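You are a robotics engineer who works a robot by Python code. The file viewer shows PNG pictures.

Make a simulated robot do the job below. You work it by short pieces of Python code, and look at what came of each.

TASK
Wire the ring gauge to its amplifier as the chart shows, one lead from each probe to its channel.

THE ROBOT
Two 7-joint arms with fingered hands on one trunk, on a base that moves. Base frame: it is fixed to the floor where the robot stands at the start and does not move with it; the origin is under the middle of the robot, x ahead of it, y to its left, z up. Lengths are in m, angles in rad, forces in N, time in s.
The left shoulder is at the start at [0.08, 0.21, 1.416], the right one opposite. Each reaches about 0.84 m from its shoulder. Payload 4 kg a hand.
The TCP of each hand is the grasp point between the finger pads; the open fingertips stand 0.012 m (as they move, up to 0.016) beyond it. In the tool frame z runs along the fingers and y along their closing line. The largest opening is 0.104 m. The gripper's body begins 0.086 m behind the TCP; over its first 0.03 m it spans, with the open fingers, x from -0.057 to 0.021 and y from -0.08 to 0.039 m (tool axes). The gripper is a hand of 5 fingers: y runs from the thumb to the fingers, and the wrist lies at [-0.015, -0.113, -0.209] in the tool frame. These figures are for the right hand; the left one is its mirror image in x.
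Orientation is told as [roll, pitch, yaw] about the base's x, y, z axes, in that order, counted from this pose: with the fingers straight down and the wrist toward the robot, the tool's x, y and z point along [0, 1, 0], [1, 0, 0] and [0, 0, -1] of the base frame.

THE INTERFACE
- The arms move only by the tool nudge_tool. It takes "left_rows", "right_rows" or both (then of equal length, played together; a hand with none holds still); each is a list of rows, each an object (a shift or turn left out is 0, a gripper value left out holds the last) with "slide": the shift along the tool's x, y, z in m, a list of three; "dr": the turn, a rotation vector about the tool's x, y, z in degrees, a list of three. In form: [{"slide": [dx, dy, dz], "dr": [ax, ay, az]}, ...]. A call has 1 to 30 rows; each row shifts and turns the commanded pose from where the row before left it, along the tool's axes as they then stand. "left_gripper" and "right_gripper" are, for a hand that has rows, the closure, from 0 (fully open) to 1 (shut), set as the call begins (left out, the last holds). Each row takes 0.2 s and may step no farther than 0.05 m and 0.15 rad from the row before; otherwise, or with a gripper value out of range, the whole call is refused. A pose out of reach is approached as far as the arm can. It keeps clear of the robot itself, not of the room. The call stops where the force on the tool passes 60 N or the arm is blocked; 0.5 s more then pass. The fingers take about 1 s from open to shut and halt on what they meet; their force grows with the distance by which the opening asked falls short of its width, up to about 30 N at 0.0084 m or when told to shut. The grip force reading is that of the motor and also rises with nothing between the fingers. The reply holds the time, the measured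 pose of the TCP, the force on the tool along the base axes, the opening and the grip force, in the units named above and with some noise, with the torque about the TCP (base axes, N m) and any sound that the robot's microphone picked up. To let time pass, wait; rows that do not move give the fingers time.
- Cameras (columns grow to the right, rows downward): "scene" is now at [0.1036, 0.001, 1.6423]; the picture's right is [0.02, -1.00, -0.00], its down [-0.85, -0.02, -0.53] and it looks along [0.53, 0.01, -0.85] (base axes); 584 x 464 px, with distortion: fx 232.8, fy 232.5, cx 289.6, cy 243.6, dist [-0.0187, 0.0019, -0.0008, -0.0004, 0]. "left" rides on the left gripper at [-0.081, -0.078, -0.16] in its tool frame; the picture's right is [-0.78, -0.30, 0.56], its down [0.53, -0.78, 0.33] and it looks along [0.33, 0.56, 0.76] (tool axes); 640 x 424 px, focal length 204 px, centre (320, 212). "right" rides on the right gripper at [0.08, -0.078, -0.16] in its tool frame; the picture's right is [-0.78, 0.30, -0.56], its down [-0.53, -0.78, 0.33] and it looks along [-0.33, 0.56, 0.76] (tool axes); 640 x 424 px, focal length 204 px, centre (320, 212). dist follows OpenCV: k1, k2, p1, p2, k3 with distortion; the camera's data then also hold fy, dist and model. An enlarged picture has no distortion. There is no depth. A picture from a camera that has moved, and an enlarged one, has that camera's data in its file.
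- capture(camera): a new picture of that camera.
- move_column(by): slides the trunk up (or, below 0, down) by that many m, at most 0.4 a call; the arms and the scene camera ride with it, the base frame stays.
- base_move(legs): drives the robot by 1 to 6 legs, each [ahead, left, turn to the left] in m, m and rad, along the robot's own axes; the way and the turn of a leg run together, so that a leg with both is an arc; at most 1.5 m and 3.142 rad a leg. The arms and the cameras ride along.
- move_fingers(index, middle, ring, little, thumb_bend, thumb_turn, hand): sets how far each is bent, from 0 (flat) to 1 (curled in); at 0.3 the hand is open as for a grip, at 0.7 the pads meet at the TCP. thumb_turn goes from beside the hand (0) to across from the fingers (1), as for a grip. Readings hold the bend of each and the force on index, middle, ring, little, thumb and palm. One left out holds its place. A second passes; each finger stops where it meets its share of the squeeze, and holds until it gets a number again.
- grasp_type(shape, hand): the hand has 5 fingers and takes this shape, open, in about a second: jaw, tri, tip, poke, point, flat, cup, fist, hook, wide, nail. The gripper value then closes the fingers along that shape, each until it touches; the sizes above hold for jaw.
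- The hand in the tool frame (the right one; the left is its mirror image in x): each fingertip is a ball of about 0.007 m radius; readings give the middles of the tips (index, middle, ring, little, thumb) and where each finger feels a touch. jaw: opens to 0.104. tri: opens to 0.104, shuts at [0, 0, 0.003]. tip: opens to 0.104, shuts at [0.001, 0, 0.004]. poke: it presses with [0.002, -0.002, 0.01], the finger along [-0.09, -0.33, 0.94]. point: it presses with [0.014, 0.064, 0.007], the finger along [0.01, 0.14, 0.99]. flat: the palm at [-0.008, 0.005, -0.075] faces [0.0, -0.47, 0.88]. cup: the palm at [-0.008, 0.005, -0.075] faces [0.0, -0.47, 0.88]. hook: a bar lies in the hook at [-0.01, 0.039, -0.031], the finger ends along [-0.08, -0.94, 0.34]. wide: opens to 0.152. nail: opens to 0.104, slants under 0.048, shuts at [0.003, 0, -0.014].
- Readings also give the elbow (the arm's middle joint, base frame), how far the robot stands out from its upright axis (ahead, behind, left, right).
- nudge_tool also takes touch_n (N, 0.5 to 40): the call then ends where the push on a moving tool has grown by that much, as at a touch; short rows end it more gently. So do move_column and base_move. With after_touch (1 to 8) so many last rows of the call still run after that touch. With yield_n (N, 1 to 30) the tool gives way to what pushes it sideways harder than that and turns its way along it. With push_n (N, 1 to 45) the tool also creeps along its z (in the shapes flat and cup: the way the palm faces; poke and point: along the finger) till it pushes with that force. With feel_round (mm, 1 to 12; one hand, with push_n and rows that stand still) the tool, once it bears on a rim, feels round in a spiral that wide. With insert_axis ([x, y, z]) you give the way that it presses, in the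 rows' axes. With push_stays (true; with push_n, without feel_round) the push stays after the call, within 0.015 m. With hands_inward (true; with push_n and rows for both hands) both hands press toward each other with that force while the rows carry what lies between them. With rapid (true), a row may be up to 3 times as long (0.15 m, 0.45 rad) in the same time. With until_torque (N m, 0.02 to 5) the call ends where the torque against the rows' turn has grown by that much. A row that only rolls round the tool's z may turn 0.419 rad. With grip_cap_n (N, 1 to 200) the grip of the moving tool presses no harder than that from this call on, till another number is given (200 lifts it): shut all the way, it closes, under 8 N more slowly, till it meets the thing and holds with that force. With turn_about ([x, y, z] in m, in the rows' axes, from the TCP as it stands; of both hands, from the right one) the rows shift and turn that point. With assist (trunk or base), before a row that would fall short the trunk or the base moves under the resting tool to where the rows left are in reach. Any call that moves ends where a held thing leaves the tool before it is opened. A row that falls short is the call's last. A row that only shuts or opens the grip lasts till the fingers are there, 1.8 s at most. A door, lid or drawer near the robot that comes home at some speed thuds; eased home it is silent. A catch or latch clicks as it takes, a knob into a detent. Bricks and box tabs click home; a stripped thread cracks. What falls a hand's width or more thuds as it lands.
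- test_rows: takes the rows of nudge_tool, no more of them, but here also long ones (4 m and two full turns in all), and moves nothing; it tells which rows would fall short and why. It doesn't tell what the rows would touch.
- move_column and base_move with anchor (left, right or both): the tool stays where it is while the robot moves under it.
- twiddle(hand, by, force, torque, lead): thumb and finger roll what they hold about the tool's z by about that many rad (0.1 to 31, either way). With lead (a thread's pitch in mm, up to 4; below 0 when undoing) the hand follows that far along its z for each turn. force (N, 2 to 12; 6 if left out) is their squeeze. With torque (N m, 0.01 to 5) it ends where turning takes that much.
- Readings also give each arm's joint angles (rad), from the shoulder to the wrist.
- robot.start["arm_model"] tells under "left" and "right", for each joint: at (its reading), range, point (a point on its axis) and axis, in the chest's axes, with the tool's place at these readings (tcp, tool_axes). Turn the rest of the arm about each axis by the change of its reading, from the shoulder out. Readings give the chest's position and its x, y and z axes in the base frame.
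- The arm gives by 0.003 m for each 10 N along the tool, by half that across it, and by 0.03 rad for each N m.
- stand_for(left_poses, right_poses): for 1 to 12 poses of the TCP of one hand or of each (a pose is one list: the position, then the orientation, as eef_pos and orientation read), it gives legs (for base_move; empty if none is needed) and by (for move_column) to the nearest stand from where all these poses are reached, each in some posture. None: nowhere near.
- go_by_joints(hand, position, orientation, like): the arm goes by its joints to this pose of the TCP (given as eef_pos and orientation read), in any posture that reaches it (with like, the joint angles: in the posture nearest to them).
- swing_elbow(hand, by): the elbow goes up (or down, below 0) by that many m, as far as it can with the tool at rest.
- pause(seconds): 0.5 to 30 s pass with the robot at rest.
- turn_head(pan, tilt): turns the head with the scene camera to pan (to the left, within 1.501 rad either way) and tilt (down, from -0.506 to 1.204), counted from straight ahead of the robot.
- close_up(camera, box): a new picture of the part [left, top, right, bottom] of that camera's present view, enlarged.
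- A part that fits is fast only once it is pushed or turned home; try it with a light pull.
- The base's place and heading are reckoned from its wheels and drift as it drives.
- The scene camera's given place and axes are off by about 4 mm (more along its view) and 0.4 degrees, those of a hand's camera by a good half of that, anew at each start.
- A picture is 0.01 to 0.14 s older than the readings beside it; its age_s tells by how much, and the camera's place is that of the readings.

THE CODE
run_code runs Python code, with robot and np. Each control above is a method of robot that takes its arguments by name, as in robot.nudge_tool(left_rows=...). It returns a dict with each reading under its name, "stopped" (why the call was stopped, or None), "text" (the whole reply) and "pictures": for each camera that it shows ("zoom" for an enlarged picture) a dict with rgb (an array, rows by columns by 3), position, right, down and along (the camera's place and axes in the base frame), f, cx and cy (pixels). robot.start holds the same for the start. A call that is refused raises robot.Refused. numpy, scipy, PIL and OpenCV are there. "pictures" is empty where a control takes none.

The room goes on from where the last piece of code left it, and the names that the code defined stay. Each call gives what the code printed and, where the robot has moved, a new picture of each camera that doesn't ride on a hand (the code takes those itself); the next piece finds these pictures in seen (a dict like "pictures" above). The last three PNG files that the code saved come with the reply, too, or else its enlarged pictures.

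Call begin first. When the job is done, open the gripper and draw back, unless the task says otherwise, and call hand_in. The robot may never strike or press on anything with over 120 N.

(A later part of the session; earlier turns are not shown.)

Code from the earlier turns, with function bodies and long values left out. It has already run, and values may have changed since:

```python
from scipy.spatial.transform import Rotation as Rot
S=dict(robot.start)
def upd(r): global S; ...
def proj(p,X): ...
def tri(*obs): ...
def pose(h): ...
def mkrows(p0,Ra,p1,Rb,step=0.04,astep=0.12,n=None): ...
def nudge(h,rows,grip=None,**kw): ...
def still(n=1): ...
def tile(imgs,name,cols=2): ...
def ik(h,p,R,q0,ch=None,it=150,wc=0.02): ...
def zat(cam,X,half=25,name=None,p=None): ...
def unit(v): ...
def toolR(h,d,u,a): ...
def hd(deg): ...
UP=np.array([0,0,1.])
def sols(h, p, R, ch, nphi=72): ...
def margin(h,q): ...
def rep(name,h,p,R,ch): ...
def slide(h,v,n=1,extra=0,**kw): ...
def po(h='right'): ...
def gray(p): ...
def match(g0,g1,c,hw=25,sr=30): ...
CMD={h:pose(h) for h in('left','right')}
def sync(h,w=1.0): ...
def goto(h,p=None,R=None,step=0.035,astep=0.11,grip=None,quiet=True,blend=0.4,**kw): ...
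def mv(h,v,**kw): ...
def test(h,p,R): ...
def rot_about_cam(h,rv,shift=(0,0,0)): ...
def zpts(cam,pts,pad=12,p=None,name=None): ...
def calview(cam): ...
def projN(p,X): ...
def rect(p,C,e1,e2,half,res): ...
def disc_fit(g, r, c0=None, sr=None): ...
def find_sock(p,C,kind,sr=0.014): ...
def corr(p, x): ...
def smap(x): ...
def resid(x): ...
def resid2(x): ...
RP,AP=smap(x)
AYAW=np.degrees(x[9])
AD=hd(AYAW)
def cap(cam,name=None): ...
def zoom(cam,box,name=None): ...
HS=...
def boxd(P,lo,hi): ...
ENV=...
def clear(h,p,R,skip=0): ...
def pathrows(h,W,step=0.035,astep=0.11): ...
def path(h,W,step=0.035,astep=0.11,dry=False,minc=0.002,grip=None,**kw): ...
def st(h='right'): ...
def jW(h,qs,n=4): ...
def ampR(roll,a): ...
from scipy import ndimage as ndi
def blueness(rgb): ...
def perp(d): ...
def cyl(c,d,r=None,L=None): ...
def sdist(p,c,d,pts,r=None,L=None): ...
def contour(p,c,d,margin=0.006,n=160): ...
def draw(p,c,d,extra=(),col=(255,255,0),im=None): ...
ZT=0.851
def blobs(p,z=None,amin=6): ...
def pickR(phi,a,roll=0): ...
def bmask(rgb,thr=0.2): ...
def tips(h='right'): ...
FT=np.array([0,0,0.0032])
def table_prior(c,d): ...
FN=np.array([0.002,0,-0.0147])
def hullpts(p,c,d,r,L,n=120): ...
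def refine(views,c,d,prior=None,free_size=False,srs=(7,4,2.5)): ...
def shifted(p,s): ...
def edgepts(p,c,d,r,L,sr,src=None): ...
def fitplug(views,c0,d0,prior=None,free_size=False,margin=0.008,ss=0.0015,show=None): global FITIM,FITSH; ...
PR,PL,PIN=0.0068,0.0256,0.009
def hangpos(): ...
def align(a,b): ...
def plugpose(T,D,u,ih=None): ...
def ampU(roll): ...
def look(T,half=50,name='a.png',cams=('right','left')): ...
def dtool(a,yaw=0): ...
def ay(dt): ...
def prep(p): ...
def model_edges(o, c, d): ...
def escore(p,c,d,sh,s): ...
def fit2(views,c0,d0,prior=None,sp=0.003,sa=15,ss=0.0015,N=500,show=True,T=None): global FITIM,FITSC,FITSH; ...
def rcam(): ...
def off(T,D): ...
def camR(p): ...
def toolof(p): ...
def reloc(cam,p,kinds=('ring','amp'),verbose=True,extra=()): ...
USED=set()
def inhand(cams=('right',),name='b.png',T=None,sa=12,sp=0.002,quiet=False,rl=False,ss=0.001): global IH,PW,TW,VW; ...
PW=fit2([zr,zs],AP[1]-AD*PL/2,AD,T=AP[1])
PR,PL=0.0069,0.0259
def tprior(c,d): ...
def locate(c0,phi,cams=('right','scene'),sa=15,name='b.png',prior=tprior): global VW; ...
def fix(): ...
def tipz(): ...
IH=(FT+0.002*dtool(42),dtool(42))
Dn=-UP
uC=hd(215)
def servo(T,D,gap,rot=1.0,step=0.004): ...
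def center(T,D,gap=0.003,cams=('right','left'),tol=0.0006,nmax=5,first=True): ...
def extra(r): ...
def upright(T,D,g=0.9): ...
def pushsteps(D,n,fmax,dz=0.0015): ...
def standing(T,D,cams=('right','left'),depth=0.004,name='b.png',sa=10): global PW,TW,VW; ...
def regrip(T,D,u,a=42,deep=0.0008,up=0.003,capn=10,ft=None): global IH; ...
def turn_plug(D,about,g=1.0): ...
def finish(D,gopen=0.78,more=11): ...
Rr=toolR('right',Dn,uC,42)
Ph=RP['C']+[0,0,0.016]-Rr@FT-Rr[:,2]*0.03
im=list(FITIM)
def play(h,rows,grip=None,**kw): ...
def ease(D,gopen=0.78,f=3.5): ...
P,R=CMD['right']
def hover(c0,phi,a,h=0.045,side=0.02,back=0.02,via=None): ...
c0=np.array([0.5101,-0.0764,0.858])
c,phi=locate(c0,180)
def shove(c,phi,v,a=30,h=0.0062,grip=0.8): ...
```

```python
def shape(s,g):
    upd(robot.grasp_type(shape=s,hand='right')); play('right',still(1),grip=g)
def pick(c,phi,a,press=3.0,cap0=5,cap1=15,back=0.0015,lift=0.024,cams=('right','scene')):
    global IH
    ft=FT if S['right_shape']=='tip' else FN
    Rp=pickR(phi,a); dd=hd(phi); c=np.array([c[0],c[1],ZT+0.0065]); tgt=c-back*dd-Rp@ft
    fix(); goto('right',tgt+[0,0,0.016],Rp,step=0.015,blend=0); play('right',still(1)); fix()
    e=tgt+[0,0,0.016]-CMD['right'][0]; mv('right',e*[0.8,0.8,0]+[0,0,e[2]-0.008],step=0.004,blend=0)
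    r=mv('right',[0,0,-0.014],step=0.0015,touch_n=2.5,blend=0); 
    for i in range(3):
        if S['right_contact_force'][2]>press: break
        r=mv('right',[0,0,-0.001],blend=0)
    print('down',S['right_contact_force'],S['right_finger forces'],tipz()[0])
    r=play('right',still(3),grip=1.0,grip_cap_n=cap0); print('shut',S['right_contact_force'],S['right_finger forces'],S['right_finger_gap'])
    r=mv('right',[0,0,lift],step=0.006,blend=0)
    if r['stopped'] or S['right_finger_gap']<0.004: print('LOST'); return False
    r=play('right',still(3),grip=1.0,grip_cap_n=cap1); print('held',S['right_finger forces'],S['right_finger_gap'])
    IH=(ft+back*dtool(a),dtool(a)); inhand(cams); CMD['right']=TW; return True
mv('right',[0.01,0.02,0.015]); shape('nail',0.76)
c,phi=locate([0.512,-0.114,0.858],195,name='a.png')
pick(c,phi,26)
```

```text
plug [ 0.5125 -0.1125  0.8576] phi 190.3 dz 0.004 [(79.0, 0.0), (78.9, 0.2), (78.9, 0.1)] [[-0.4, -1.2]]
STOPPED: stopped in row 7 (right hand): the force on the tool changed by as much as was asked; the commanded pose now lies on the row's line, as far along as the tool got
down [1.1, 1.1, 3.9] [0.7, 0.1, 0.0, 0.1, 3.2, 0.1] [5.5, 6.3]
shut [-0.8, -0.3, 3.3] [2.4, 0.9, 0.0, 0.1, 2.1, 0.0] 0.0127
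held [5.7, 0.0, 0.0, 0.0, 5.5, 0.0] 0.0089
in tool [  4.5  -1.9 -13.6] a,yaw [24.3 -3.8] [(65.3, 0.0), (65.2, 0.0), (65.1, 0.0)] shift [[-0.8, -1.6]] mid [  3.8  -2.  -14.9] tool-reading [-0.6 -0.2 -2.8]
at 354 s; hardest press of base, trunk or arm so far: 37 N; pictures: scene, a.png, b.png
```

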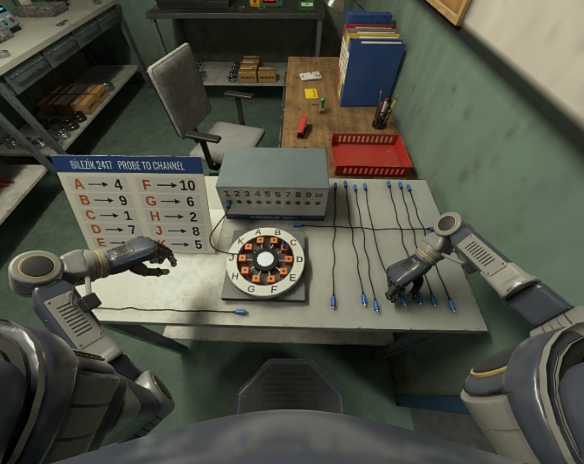

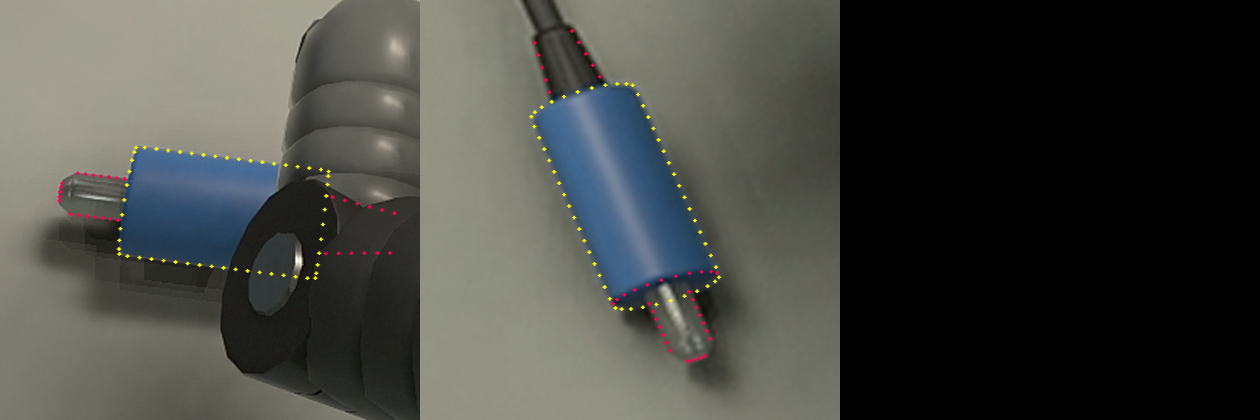

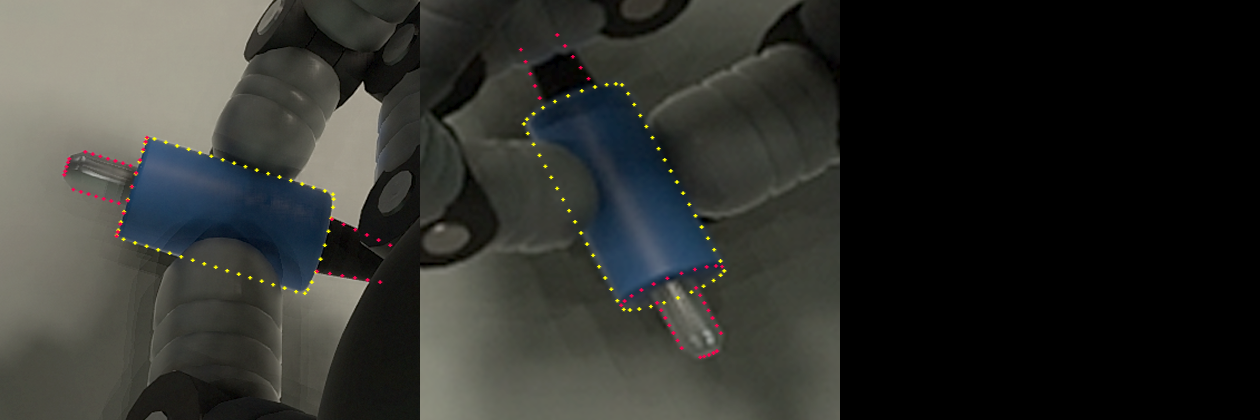

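```python
def pinch(Pp,D,u,ih=None):
    # tool pose that puts the plug's centre at Pp
    return plugpose(np.array(Pp)+unit(D)*(PL/2+PIN),unit(D),u,ih)
P,R=CMD['right']
W=[(P+[0.01,0,0.07],R),pinch([0.60,-0.09,1.10],[-0.55,0.45,0.7],[0.3,-0.6,0.7]),pinch([0.70,-0.08,1.24],UP,hd(280)),pinch([0.74,-0.08,1.36],UP,hd(280)),pinch([0.56,0.105,1.36],UP,hd(285))]
print(path('right',W,dry=True))
q=np.array(S['right_joint angles'])
for p_,R_ in W:
    q,err,pts=ik('right',p_,R_,q); print(q.round(2),round(err,4),pts[3].round(2),pts[5].round(2))
```

```text
every row is in reach {'table': 0.003, 'amp': 0.244, 'chart': 0.494, 'wall': 0.021, 'ring': 0.223, 'cab': 0.019, 'chart2': 0.452, 'chart3': 0.41}
True
[ 1.15  1.24 -1.77  1.27  1.96 -1.7  -1.46] 0.0 [ 0.36 -0.28  1.19] [ 0.65 -0.21  1.12]
[ 1.22  0.92 -1.1   1.1   2.2  -1.82 -0.32] 0.0 [ 0.33 -0.24  1.1 ] [ 0.62 -0.31  1.13]
[ 0.77  0.62 -0.21  1.3   1.98 -1.5   0.65] 0.0 [ 0.38 -0.12  1.03] [ 0.61 -0.27  1.15]
[ 0.62  0.91 -0.05  1.24  1.88 -1.43  0.89] 0.0 [ 0.45 -0.14  1.09] [ 0.65 -0.27  1.27]
[ 0.6   0.41 -0.29  2.2   1.7  -1.17  1.3 ] 0.0 [ 0.35 -0.07  1.  ] [ 0.49 -0.09  1.27]
at 354 s; hardest press of base, trunk or arm so far: 37 N; pictures: scene
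```

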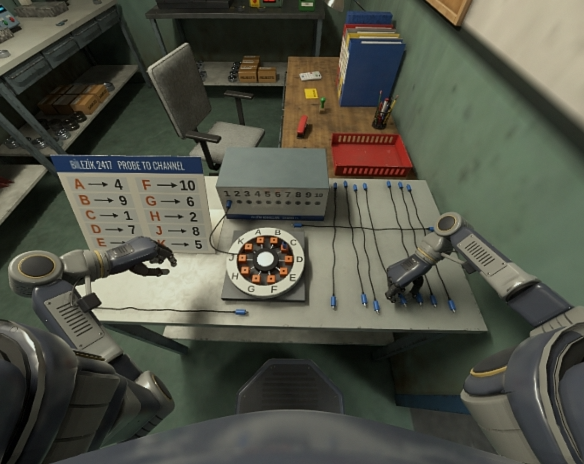

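```python
P,R=CMD['right']
W=[(P+[0.01,0,0.07],R),pinch([0.60,-0.04,1.10],[-0.45,0.55,0.7],[0.15,-0.6,0.7]),pinch([0.71,-0.05,1.24],UP,hd(255)),pinch([0.76,-0.05,1.29],UP,hd(255)),pinch([0.76,-0.04,1.365],UP,hd(255))]
print(pathrows('right',W)[1])
path('right',W[:4],step=0.025,astep=0.09,minc=0.0); st()
path('right',W[4:],step=0.011); st()
a=zoom('scene',[280,60,520,300]); b=cap('right'); tile([a['rgb'],b['rgb']],'a.png')
```

```text
{'table': 0.0029231323871512574, 'amp': 0.22019930846771837, 'chart': 0.4763682975075665, 'wall': 0.06007694124383799, 'ring': 0.2226731009374725, 'cab': 0.06269805992638817, 'chart2': 0.46280186164006154, 'chart3': 0.46079183065271007}
right p=[ 0.7666 -0.0345  1.2916] o=[ 1.995  0.063 -0.263] F=[-0.6, -0.3, -0.8] M=[0.02, -0.03, 0.0] gap=0.0082 gf=6.7 ff=[6.0, 0.0, 0.1, 0.0, 6.0, 0.1] t=362.4 
   q [1.23, 0.881, -1.183, 1.616, 2.436, -0.459, 0.456] elbow [0.3258, -0.2309, 1.0906]
right p=[ 0.7679 -0.0279  1.3679] o=[ 1.995  0.063 -0.262] F=[0.3, 0.8, 0.0] M=[-0.02, 0.01, 0.0] gap=0.0082 gf=7.4 ff=[6.1, 0.0, 0.0, 0.1, 5.9, 0.1] t=364.7 
   q [1.206, 1.122, -1.171, 1.674, 2.41, -0.321, 0.714] elbow [0.3432, -0.2679, 1.1526]
at 366 s; hardest press of base, trunk or arm so far: 37 N; pictures: scene, a.png
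```

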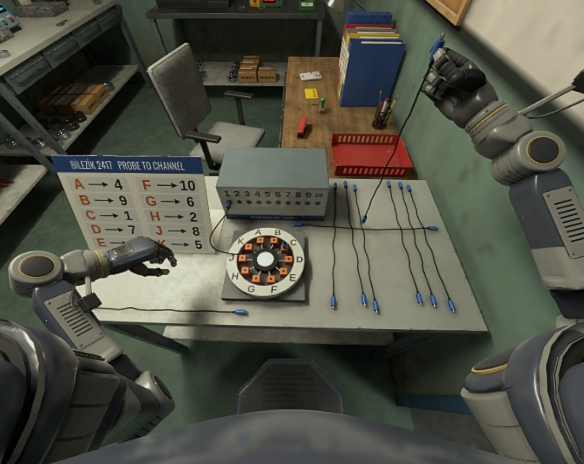

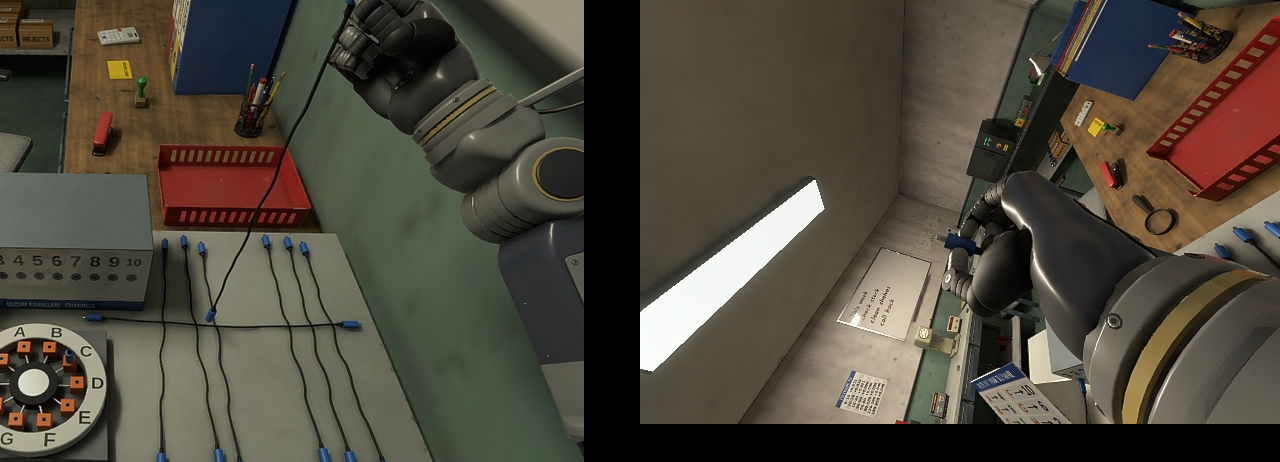

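```python
def goN(PR_,n):
    p0,Ra=CMD['right']; rows=mkrows(p0,Ra,PR_[0],PR_[1],n=n); r=play('right',rows); assert not r['stopped']; return r
fix()
mv('right',[0,0,0.015],step=0.003)
goN(pinch([0.545,0.112,1.38],UP,hd(280)),28); fix(); st()
goN(pinch([0.545,0.112,1.33],UP,hd(280)),14)
a=zoom('scene',[290,240,400,327]); 
goN(pinch([0.60,0.112,1.30],UP,hd(280)),10)
b=zoom('scene',[290,240,400,327]); tile([a['rgb'],b['rgb']],'a.png'); st()
```

```text
right p=[0.5444 0.1254 1.3823] o=[1.995 0.072 0.174] F=[-0.8, -0.6, 0.9] M=[-0.02, -0.02, -0.04] gap=0.0081 gf=6.6 ff=[5.7, 0.1, 0.1, 0.1, 5.6, 0.1] t=378.3 
   q [1.447, 1.152, -1.344, 2.33, 2.414, -0.274, 0.965] elbow [0.2846, -0.2842, 1.1617]
right p=[0.6025 0.1251 1.3005] o=[1.993 0.063 0.177] F=[-0.1, -1.1, -0.7] M=[-0.01, 0.01, 0.03] gap=0.0081 gf=6.5 ff=[5.7, 0.1, 0.1, 0.0, 5.5, 0.0] t=385.0 
   q [1.384, 0.803, -1.487, 2.084, 2.34, -0.503, 0.623] elbow [0.2864, -0.2245, 1.0786]
at 386 s; hardest press of base, trunk or arm so far: 37 N; pictures: scene, a.png
```

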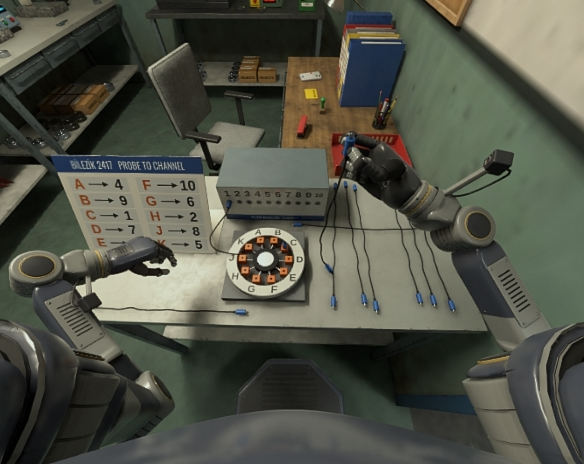

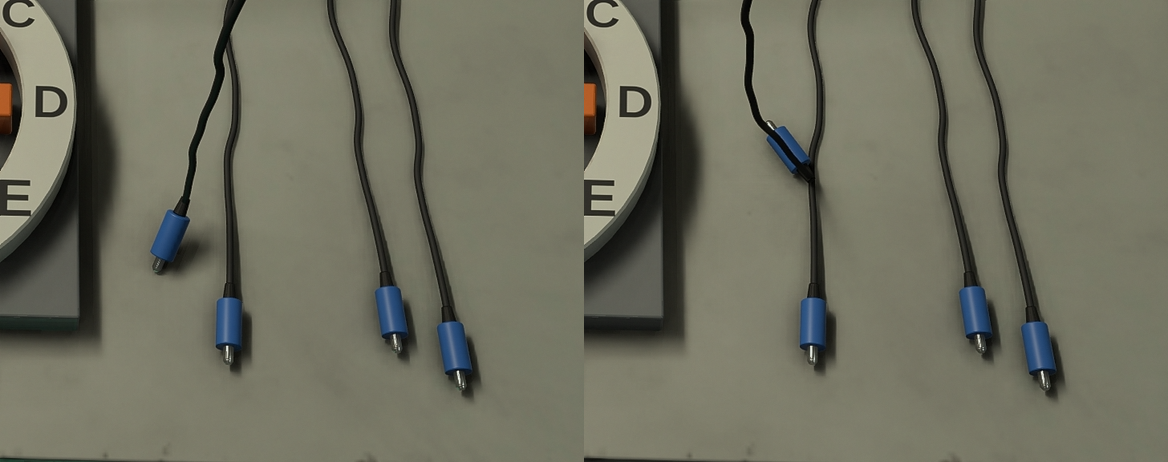

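```python
goN(pinch([0.55,0.112,1.335],UP,hd(280)),14); goN(pinch([0.52,0.112,1.335],UP,hd(280)),7); upd(robot.pause(seconds=2)); fix()
PC={'left':cap('left'),'scene':cap('scene')}
a=zoom('scene',[290,240,400,327]); b=zat('left',[0.53,0.11,0.88],45,None,PC['left']); tile([a['rgb'],b['rgb']],'a.png')
def blobc(p,X):
    m=bmask(p['rgb']); lab,N=ndi.label(m); L=[(np.array(ndi.center_of_mass(m,lab,k))[::-1]) for k in range(1,N+1) if (lab==k).sum()>60]
    u=proj(p,X); return min(L,key=lambda q:np.linalg.norm(q-u))
X=np.array([0.52,0.112,0.88]); print(tri((a,blobc(a,X)),(b,blobc(b,X))),CMD['right'][0]+CMD['right'][1]@IH[0])
```

```text
(array([0.5225, 0.115 , 0.8716]), array([0.001, 0.001])) [0.5215 0.1123 1.3308]
at 394 s; hardest press of base, trunk or arm so far: 37 N; pictures: scene, a.png
```

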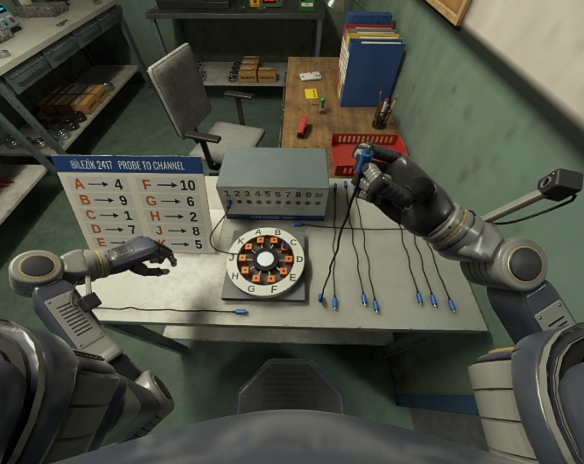

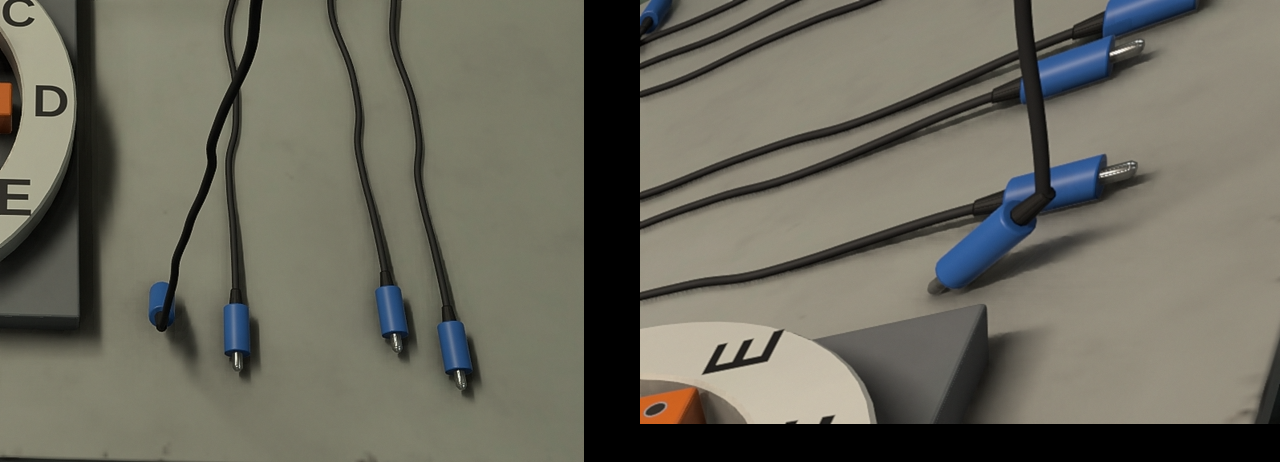

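```python
def lay(xy,phi,u=280,z0=1.355):
    # free plug ends near xy, pointing to phi
    d=hd(phi); s=np.array([xy[0],xy[1],0])
    goN(pinch(s+0.045*d+[0,0,z0],UP,hd(u)),7); fix()
    goN(pinch(s+0.045*d+[0,0,z0],UP,hd(u)),7)
    goN(pinch(s+0.02*d+[0,0,1.335],UP,hd(u)),7)
    goN(pinch(s-0.03*d+[0,0,1.32],UP,hd(u)),7)
    goN(pinch(s-0.085*d+[0,0,1.295],UP,hd(u)),7)
lay((0.565,0.112),180)
a=zoom('scene',[290,240,400,327],'a.png')
```

```text
at 405 s; hardest press of base, trunk or arm so far: 37 N; pictures: scene, a.png
```

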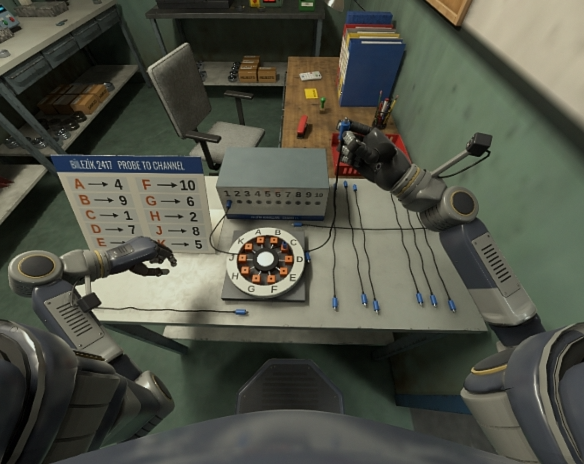

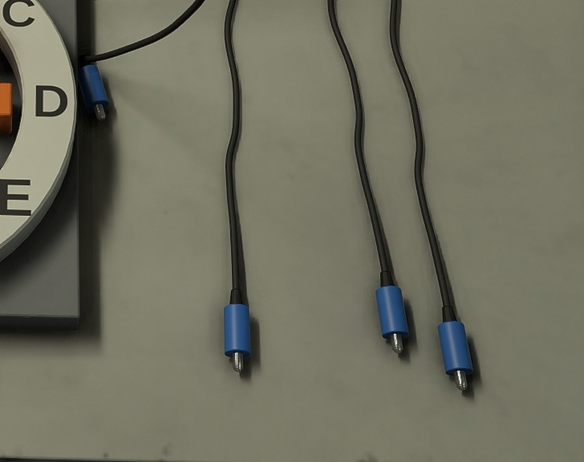

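```python
def lay(xy,phi,u=280,z0=1.355,first=True):
    d=hd(phi); s=np.array([xy[0],xy[1],0])
    if first: goN(pinch((CMD['right'][0]+CMD['right'][1]@IH[0])*[1,1,0]+[0,0,z0+0.02],UP,hd(u)),14)
    goN(pinch(s+0.05*d+[0,0,z0],UP,hd(u)),21); fix()
    goN(pinch(s+0.05*d+[0,0,z0-0.012],UP,hd(u)),7)
    for k,z,n in[(0.02,1.331,5),(-0.04,1.314,5),(-0.12,1.292,5),(-0.20,1.255,5),(-0.22,1.19,4)]:
        goN(pinch(s+k*d+[0,0,z],UP,hd(u)),n)
lay((0.56,0.105),180)
a=zoom('scene',[270,215,410,327],'a.png'); st()
```

```text
right p=[0.7795 0.1192 1.1939] o=[1.994 0.065 0.17 ] F=[-0.4, -0.4, -0.7] M=[0.01, 0.0, -0.01] gap=0.0085 gf=6.8 ff=[6.6, 0.0, 0.0, 0.1, 6.3, 0.1] t=424.2 
   q [0.705, 0.721, -0.956, 1.223, 2.445, -0.862, 0.194] elbow [0.4001, -0.1453, 1.0528]
at 424 s; hardest press of base, trunk or arm so far: 37 N; pictures: scene, a.png
```

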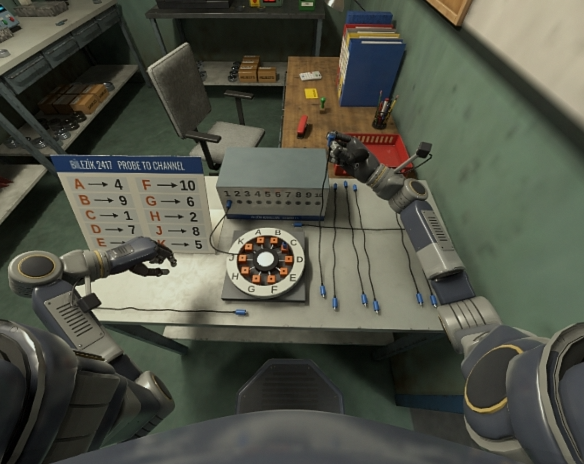

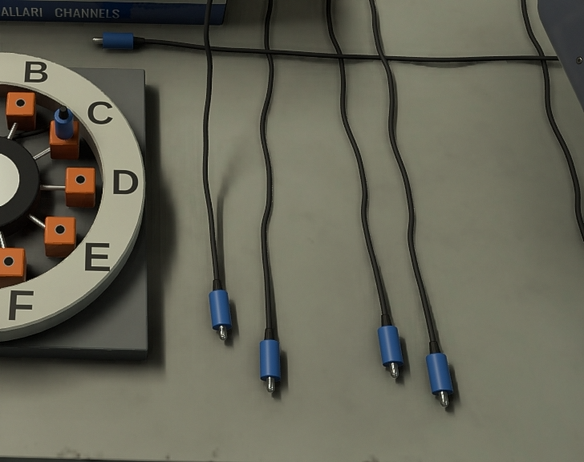

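```python
HSN=HS.copy(); HSN[:4]=[[0.002,0.013,-0.0145,0.007],[0.002,-0.014,-0.015,0.008],[0.003,0.033,-0.022,0.009],[0.005,0.045,-0.05,0.012]]; HSN[4]=[0.002,-0.038,-0.019,0.010]; HST=HS.copy()
def clear(h,p,R,skip=0):
    H=(HSN if S[h+'_shape']=='nail' else HST)[skip:].copy()
    if h=='left': H[:,0]*=-1
    P=p+H[:,:3]@R.T
    out={k:float((boxd(P,*b)-H[:,3]).min()) for k,b in ENV.items() if k!='amp'}
    Q=(P-AP[5])@np.array([AD,hd(AYAW+90),UP]).T+AP[5]; out['amp']=float((boxd(Q,[AP[5][0],0.082,0.85],[1.0,0.428,1.012])-H[:,3]).min())
    return out
def to_amp(i,roll):
    fix(); T=AP[i]
    W=[pinch([0.76,0.15,1.13],[0.7,0,0.7],[0,-1,0.3]),pinch([0.745,max(T[1]-0.06,0.1),1.03],AD,ampU(roll))]
    path('right',W,step=0.025,astep=0.09); fix()
    path('right',[plugpose(T-0.028*AD,AD,ampU(roll))],step=0.015,astep=0.09); st()
    inhand(('right','left'),T=None,rl=True,sa=14); off(T,AD)
to_amp(2,65)
```

```text
right p=[0.7719 0.3813 0.9397] o=[ 0.276  1.135 -1.752] F=[-0.2, -0.3, -0.1] M=[0.01, 0.0, -0.03] gap=0.0065 gf=6.8 ff=[6.1, 0.0, 0.1, 0.0, 5.8, 0.0] t=434.0 
   q [-0.639, 0.785, 0.101, 0.946, 0.12, -1.246, 2.51] elbow [0.4263, 0.1089, 1.0624]
right reloc ['A', 'D', 'E', 'F', 'G', 'H', 3, 4, 5, 6] [ 0.   0.4 -0.9 -0.4 -0.8 -0.1] maxres 0.3
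left reloc ['A', 'B', 'D', 'E', 'F', 'G', 'H', 'J', 'K', 2, 4, 5, 9, 10] [ 0.3 -0.2  0.4 -0.3  0.9  0.5] maxres 0.2
in tool [  3.6  -1.8 -11.1] a,yaw [25.  -5.5] [(67.5, 0.0), (67.5, 0.0), (67.5, 0.0)] shift [[-0.3, -0.0]] mid [  3.3  -1.6 -14.6] tool-reading [-1.3 -1.6  0.2]
tip-socket mm: along -28.5 lateral [0.1 2.7 1.5] tilt [0.  1.6 1. ]
at 434 s; hardest press of base, trunk or arm so far: 37 N; pictures: scene, b.png
```

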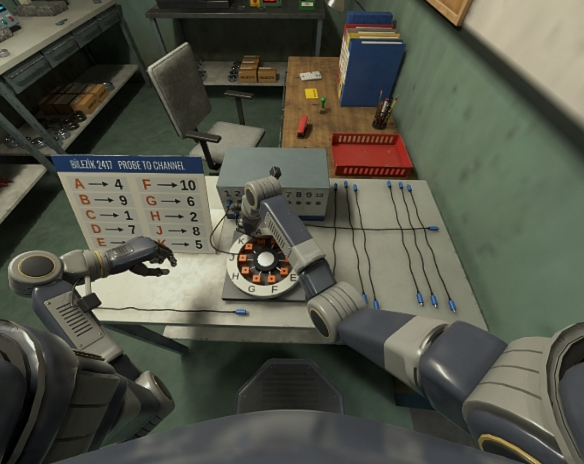

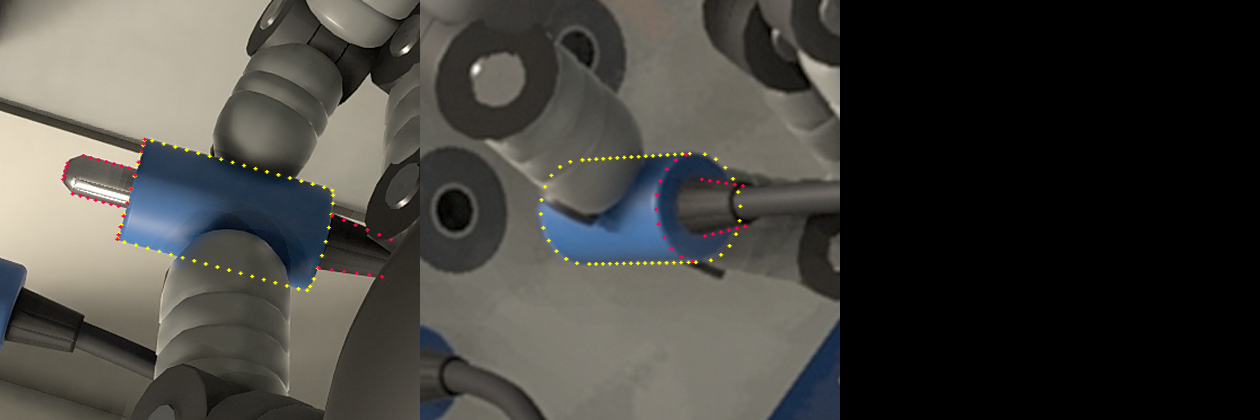

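```python
def pushsteps(D,n,fmax,dz=0.0015):
    snap=False; log=[]
    for i in range(n):
        r=mv('right',D*dz,step=dz/2,blend=0); F=np.array(S['right_contact_force']); ex=extra(r)
        log.append((round(float(-F@D),1),round(float(np.linalg.norm(F-D*(F@D))),1),S['right_finger forces'][0]))
        if ex: log.append(ex)
        if 'snap' in str(ex.get('heard','')): snap=True; break
        if -F@D>fmax or r['stopped']: break
    print('  push',log); return snap
def meas(T,D,cams):
    inhand(cams,T=T,rl=True,quiet=True,sa=8,sp=0.002); e=off(T,D)
    ti,tt=tips(); v=IH[0]-(ti+tt)/2; dt=IH[1]; un=unit([dt[2],0,-dt[0]])
    return e@D,np.degrees(np.arccos(min(1,PW[1]@D))),v@un,v@dt
def seat(T,D,cams=('right','left'),fmax=17):
    sn=False
    for it in range(7):
        dep,tilt,deep,along=meas(T,D,cams); print('   deep %.1f along %.1f'%(deep*1000,along*1000))
        if dep>0.0083: print('home'); return True
        if dep<0.0015 and -np.array(S['right_contact_force'])@D>2.5: print('not in the hole'); return False
        if deep<-0.0052 or along<-0.006 or tilt>13: print('grip is going'); return False
        if tilt>3.0: sn=turn_plug(D,PW[0]+PW[1]*0.014,1.0) or sn
        if -np.array(S['right_contact_force'])@D>fmax and tilt<=3: print('too hard'); return False
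        sn=pushsteps(D,3,fmax) or sn
        if sn: pushsteps(D,2,11.5,0.0012)
    return False
T=AP[2]; servo(T,AD,0.007,step=0.008)
if center(T,AD):
    r=mv('right',AD*0.012,step=0.001,touch_n=3.5,blend=0,grip=1.0,grip_cap_n=18); print(S['right_contact_force'])
    ok=seat(T,AD)
```

```text
tip-socket mm: along -6.3 lateral [-0.  -0.8 -1.9] tilt [-0.  -0.7  0.2]
tip-socket mm: along -4.2 lateral [ 0.   0.4 -0.8] tilt [-0.  -0.5  0.2]
tip-socket mm: along -2.6 lateral [ 0.   0.6 -0. ] tilt [-0.  -0.7  0. ]
tip-socket mm: along -3.3 lateral [-0.  -0.3  0.3] tilt [-0.  -0.4  0. ]
STOPPED: stopped in row 9 (right hand): the force on the tool changed by as much as was asked; the commanded pose now lies on the row's line, as far along as the tool got
[-1.1, 0.3, 0.0]
tip-socket mm: along 2.2 lateral [-0.  -0.6  1. ] tilt [-0.  -0.3 -0.1]
   deep -2.6 along 1.2
  push [(2.7, 0.3, 10.6), (4.0, 1.3, 16.7), (4.6, 0.9, 16.8)]
tip-socket mm: along 3.1 lateral [ 0.   0.3 -0.4] tilt [0.  0.4 0.1]
   deep -2.8 along 1.1
  push [(7.1, 1.5, 17.3), (8.6, 0.9, 17.3), (8.6, 1.1, 17.5)]
tip-socket mm: along 4.4 lateral [ 0.   0.6 -0.4] tilt [0.  1.1 0.2]
   deep -2.2 along 0.4
  push [(8.7, 1.3, 17.5), (8.5, 1.0, 17.7), {'heard': 'snap'}]
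  push [(9.8, 1.1, 17.7), (10.9, 1.8, 17.8)]
tip-socket mm: along 9.0 lateral [-0.  -0.2  0.6] tilt [-0.  -0.9  1.1]
   deep -1.8 along 0.1
home
at 447 s; hardest press of base, trunk or arm so far: 37 N; pictures: scene, b.png
```

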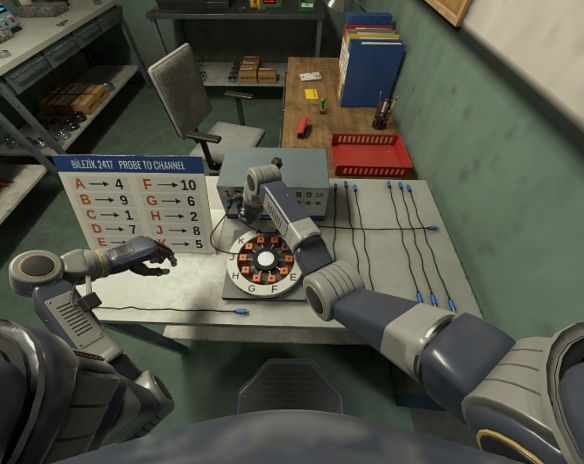

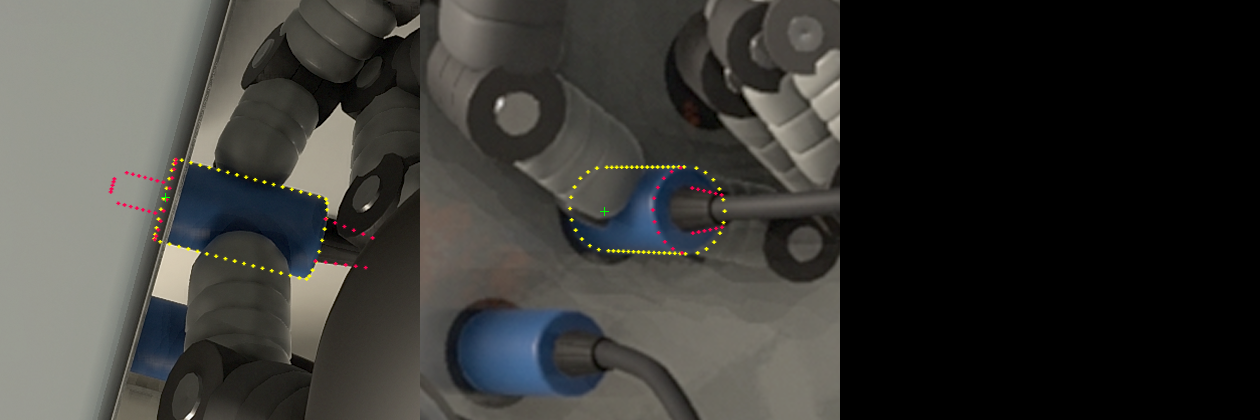

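```python
def leave_amp(i,gopen=0.76):
    ease(AD,gopen); P,R=CMD['right']; USED.add(i)
    path('right',[(P-R[:,2]*0.025-AD*0.005,R),(P-R[:,2]*0.05-AD*0.02+[0,0,0.04],R)],step=0.01,minc=-0.02)
    standing(AP[i],AD,depth=0.009,name='c.png')
    P,R=CMD['right']
    path('right',[(P+[-0.03,-0.02,0.05],R),([0.67,0.14,1.08],pickR(40,30,15)),([0.62,0.06,1.03],[0,0,0.5])],step=0.035)
    shape('tip',0.79); fix()
def overview(name='a.png',lo=(0.44,-0.12),hi=(0.85,0.46)):
    global PC
    a=zoom('scene',[205,175,400,325],name)
    return [(X.round(3).tolist(),round(A)) for X,A in blobs(a) if lo[0]<X[0]<0.75 and lo[1]<X[1]<hi[1]]
leave_amp(2); print(overview())
```

```text
ease [10.9, 11.4, 7.6, 4.7, 2.0] open F [0.3, -0.2, 0.2] {}
[(80.8, 0.0), (80.8, 0.0), (80.8, 0.0)]
tip-socket mm: along 9.2 lateral [0.  0.1 0.5] tilt [0.  0.  0.5]
[([0.712, 0.219, 0.858], 109), ([0.55, 0.078, 0.858], 359), ([0.523, -0.015, 0.858], 370), ([0.512, 0.071, 0.858], 358), ([0.503, -0.046, 0.858], 380), ([0.483, 0.339, 0.858], 343)]
at 462 s; hardest press of base, trunk or arm so far: 37 N; pictures: scene, c.png, a.png
```

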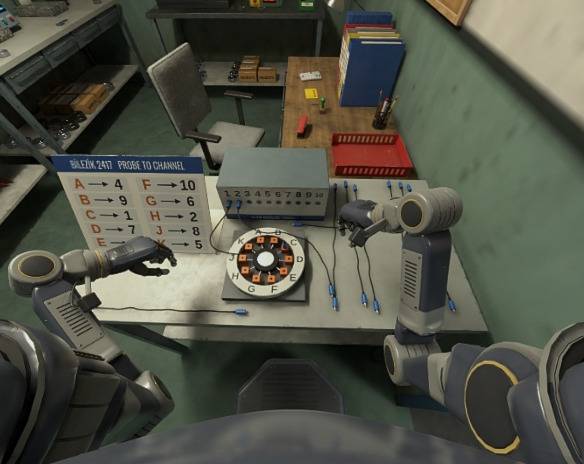

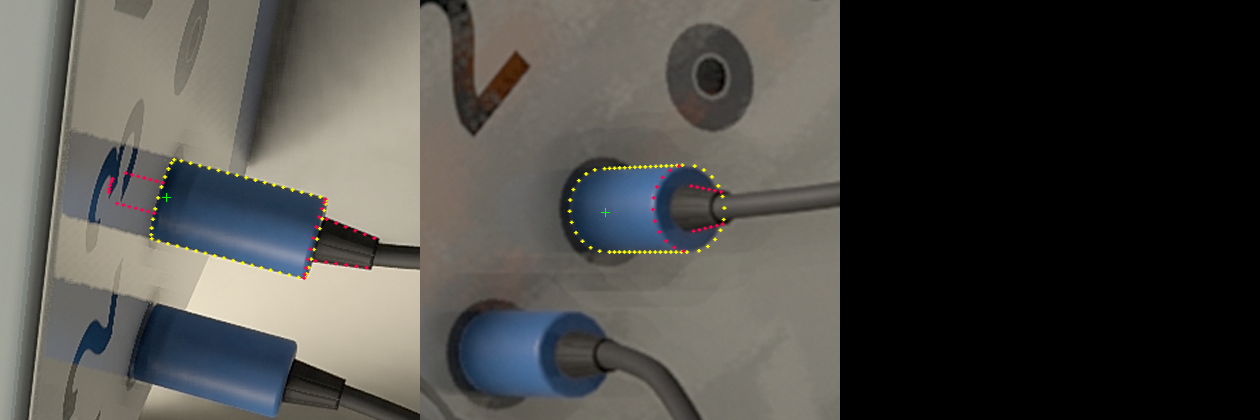

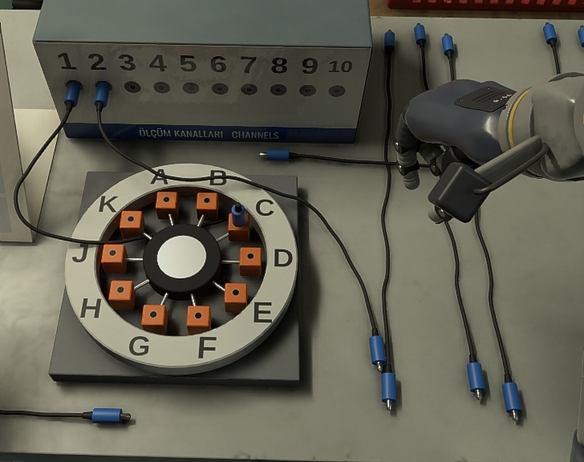

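```python
c0=np.array([0.512,0.071,0.858]); hover(c0,180,30,side=-0.025,via=[([0.56,0.05,0.97],[0,0,1.2])])
c,phi=locate(c0,180,name=None)
shove(c+[-0.002,0,0],phi,[0,-0.042,0]); mv('right',[0.04,0.0,0.02])
print(overview())
```

```text
plug [0.5129 0.0711 0.8572] phi 176.0 dz 0.027 [(82.5, 0.0), (82.5, 0.1), (82.5, 0.0)] [[-0.6, -1.5]]
[-0.1, -0.4, -0.3]
[([0.712, 0.219, 0.858], 120), ([0.55, 0.078, 0.858], 351), ([0.523, -0.015, 0.858], 367), ([0.512, 0.029, 0.858], 363), ([0.503, -0.045, 0.858], 383), ([0.483, 0.34, 0.858], 355)]
at 474 s; hardest press of base, trunk or arm so far: 37 N; pictures: scene, a.png
```

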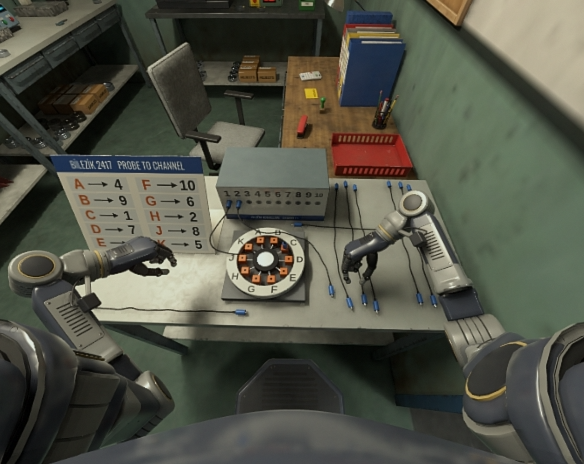

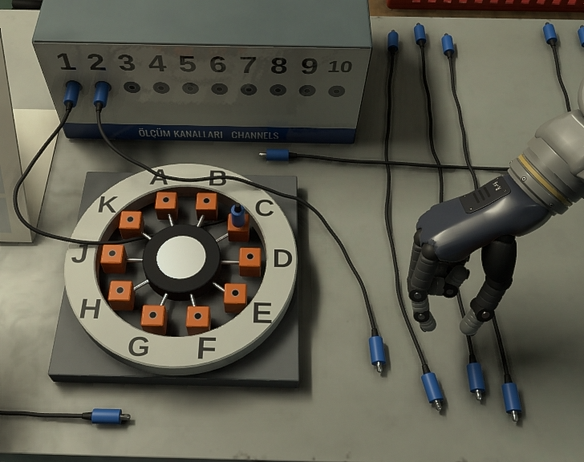

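```python
def grab_free(c0,phi0,a=42,via=None,sa=20):
    hover(c0,phi0,a,side=-0.03,h=0.05,via=via)
    c,phi=locate(c0,phi0,name='a.png',sa=sa)
    return pick(c,phi,a,press=4,cap0=6,cap1=12,back=0.002)
ok=grab_free([0.55,0.078,0.858],184)
def to_ring(k,udeg,vias):
    u=hd(udeg); P,R=CMD['right']; T=RP[k]
    W=[(P+[0,0,0.08],R)]+[plugpose(v,Dn,u) for v in vias]
    path('right',W,step=0.025,astep=0.1); fix()
    path('right',[plugpose(T+[0,0,0.05],Dn,u)],step=0.015); fix()
    path('right',[plugpose(T+[0,0,0.018],Dn,u)],step=0.01); st()
    inhand(('right','left'),T=T,rl=True,sa=14); off(T,Dn)
if ok:
    to_ring('H',200,[[0.60,0.16,1.08],[0.55,0.36,1.10],[0.46,0.42,0.98],[0.46,0.42,0.92]]); overview()
```

```text
plug [0.5498 0.0782 0.8576] phi 182.4 dz 0.024 [(87.3, 0.0), (87.2, 0.0), (87.2, 0.0)] [[-0.2, -0.4]]
STOPPED: stopped in row 8 (right hand): the force on the tool changed by as much as was asked; the commanded pose now lies on the row's line, as far along as the tool got
down [-0.2, -1.4, 6.6] [3.7, 0.0, 0.0, 0.1, 3.5, 0.0] [6.9, 8.2]
shut [0.6, -0.5, 4.9] [9.0, 0.0, 0.0, 0.0, 9.0, 0.1] 0.008
held [5.3, 0.0, 0.0, 0.0, 5.4, 0.0] 0.0066
in tool [ 0.8 -0.4  8. ] a,yaw [41.5 -2. ] [(71.8, 0.0), (71.8, 0.0), (71.7, 0.0)] shift [[-0.1, -0.8]] mid [ 1.2 -0.6  3.4] tool-reading [-1.3 -1.5 -0.3]
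right p=[0.5899 0.3294 0.943 ] o=[-0.842 -0.028  1.919] F=[0.7, -0.9, -1.7] M=[-0.01, 0.03, -0.03] gap=0.0058 gf=5.2 ff=[5.6, 0.1, 0.1, 0.0, 5.4, 0.0] t=497.8 
   q [0.492, 0.775, -1.785, 1.777, 0.394, -0.578, -0.635] elbow [0.4453, -0.1296, 1.0759]
right reloc ['A', 'B', 'E', 'F', 'G', 'H', 4, 5] [ 0.5 -0.3 -0.7  0.3  0.2  1.7] maxres 0.3
left reloc ['A', 'B', 'F', 'G', 'H', 'J', 'K', 3, 4, 5, 6, 7, 8, 9, 10] [ 0.4  0.4  1.   0.6  1.  -0.9] maxres 0.3
in tool [ 2.2 -0.7  8.2] a,yaw [39.9  3.2] [(61.6, 0.0), (61.5, 0.0), (61.5, 0.0)] shift [[-0.2, -0.3]] mid [ 2.2 -0.6  3.8] tool-reading [ 0.1  0.2 -0.3]
tip-socket mm: along -16.8 lateral [-2.8  0.4  0. ] tilt [-3.3  4.   0. ]
at 498 s; hardest press of base, trunk or arm so far: 37 N; pictures: scene, b.png, a.png
```

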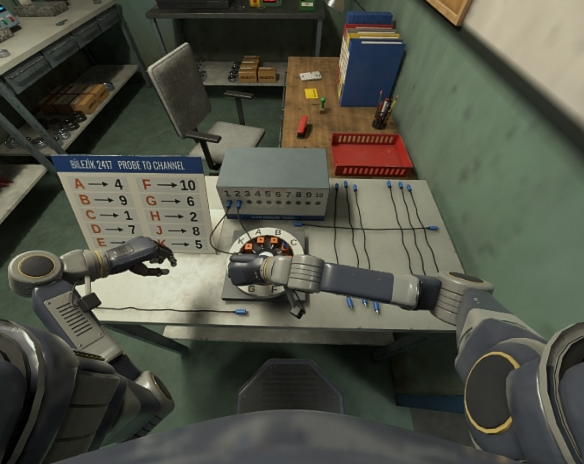

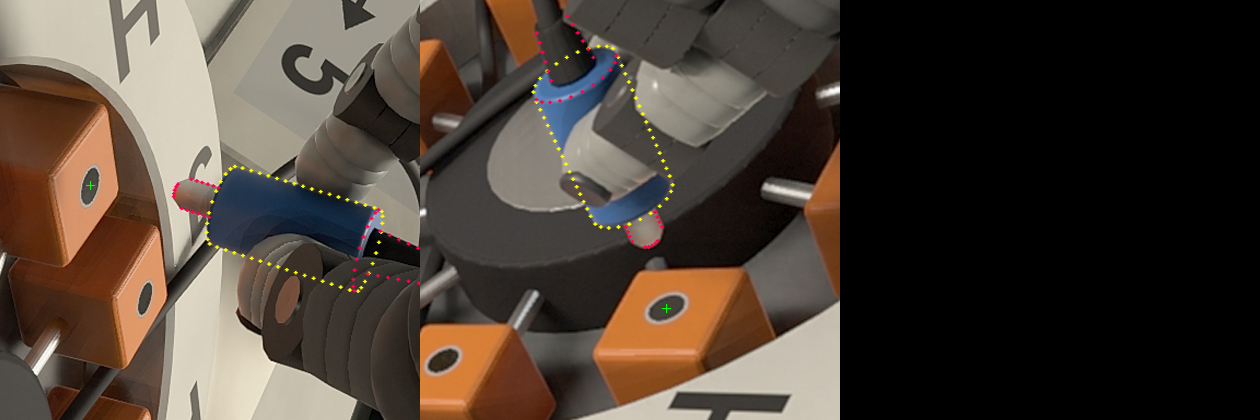

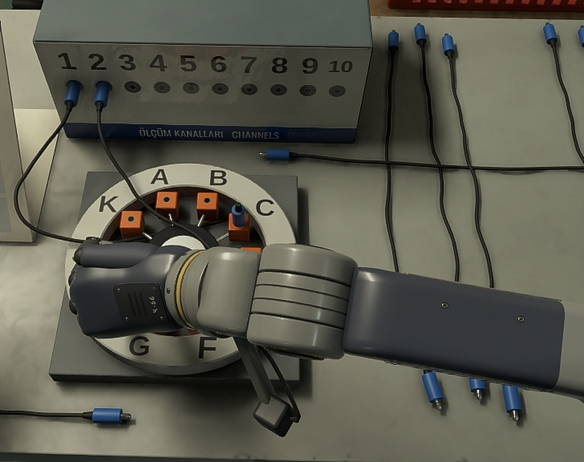

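```python
a=zat('left',[0.62,0.30,0.95],90,None,PC['left']); b=cap('right'); tile([a['rgb'],b['rgb']],'a.png')
```

```text
at 498 s; hardest press of base, trunk or arm so far: 37 N; pictures: a.png
```

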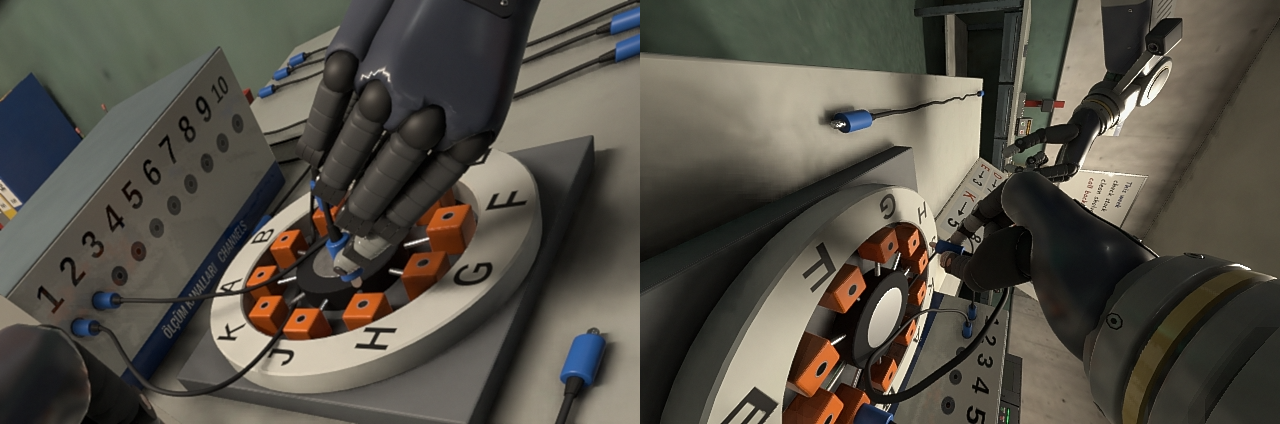

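```python
def start_in(T,D,cams=('right','left')):
    servo(T,D,0.006,step=0.006)
    if not center(T,D,cams=cams): return False
    r=mv('right',D*0.011,step=0.001,touch_n=2.0,blend=0); print(S['right_contact_force'],S['right_finger forces'])
    dep,tilt,deep,along=meas(T,D,cams); print('deep %.1f along %.1f'%(deep*1000,along*1000))
    return dep>0.0019
def reseat(T,u,gopen=0.81,cams=('right','left'),a=42):
    r=play('right',still(2),grip=gopen)
    e=standing(T,Dn,cams=cams,depth=0.003,name='a.png')
    if e@Dn<0.0015 or PW[1]@Dn<np.cos(np.radians(16)): print('not standing'); return False
    regrip(T,Dn,u,a=a,capn=10)
    c,d=PW; e=c-T; mv('right',-(e-Dn*(e@Dn)),blend=0,grip=1.0,grip_cap_n=18); play('right',still(2))
    return seat(T,Dn,cams)
T=RP['H']
ok=start_in(T,Dn) and reseat(T,hd(200))
```

```text
tip-socket mm: along -6.0 lateral [ 1.3 -0.8  0. ] tilt [ 1.3 -0.6  0. ]
tip-socket mm: along -4.5 lateral [1.9 0.2 0. ] tilt [ 2.  -1.6  0. ]
tip-socket mm: along -2.8 lateral [ 0.1 -0.   0. ] tilt [-0.2 -0.5  0. ]
STOPPED: stopped in row 6 (right hand): the force on the tool changed by as much as was asked; the commanded pose now lies on the row's line, as far along as the tool got
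[-0.5, 0.8, -0.2] [6.3, 0.0, 0.0, 0.1, 6.5, 0.0]
tip-socket mm: along 1.2 lateral [0.4 0.3 0. ] tilt [-0.7  1.7  0. ]
deep -3.4 along 3.2
at 503 s; hardest press of base, trunk or arm so far: 37 N; pictures: scene, b.png
```

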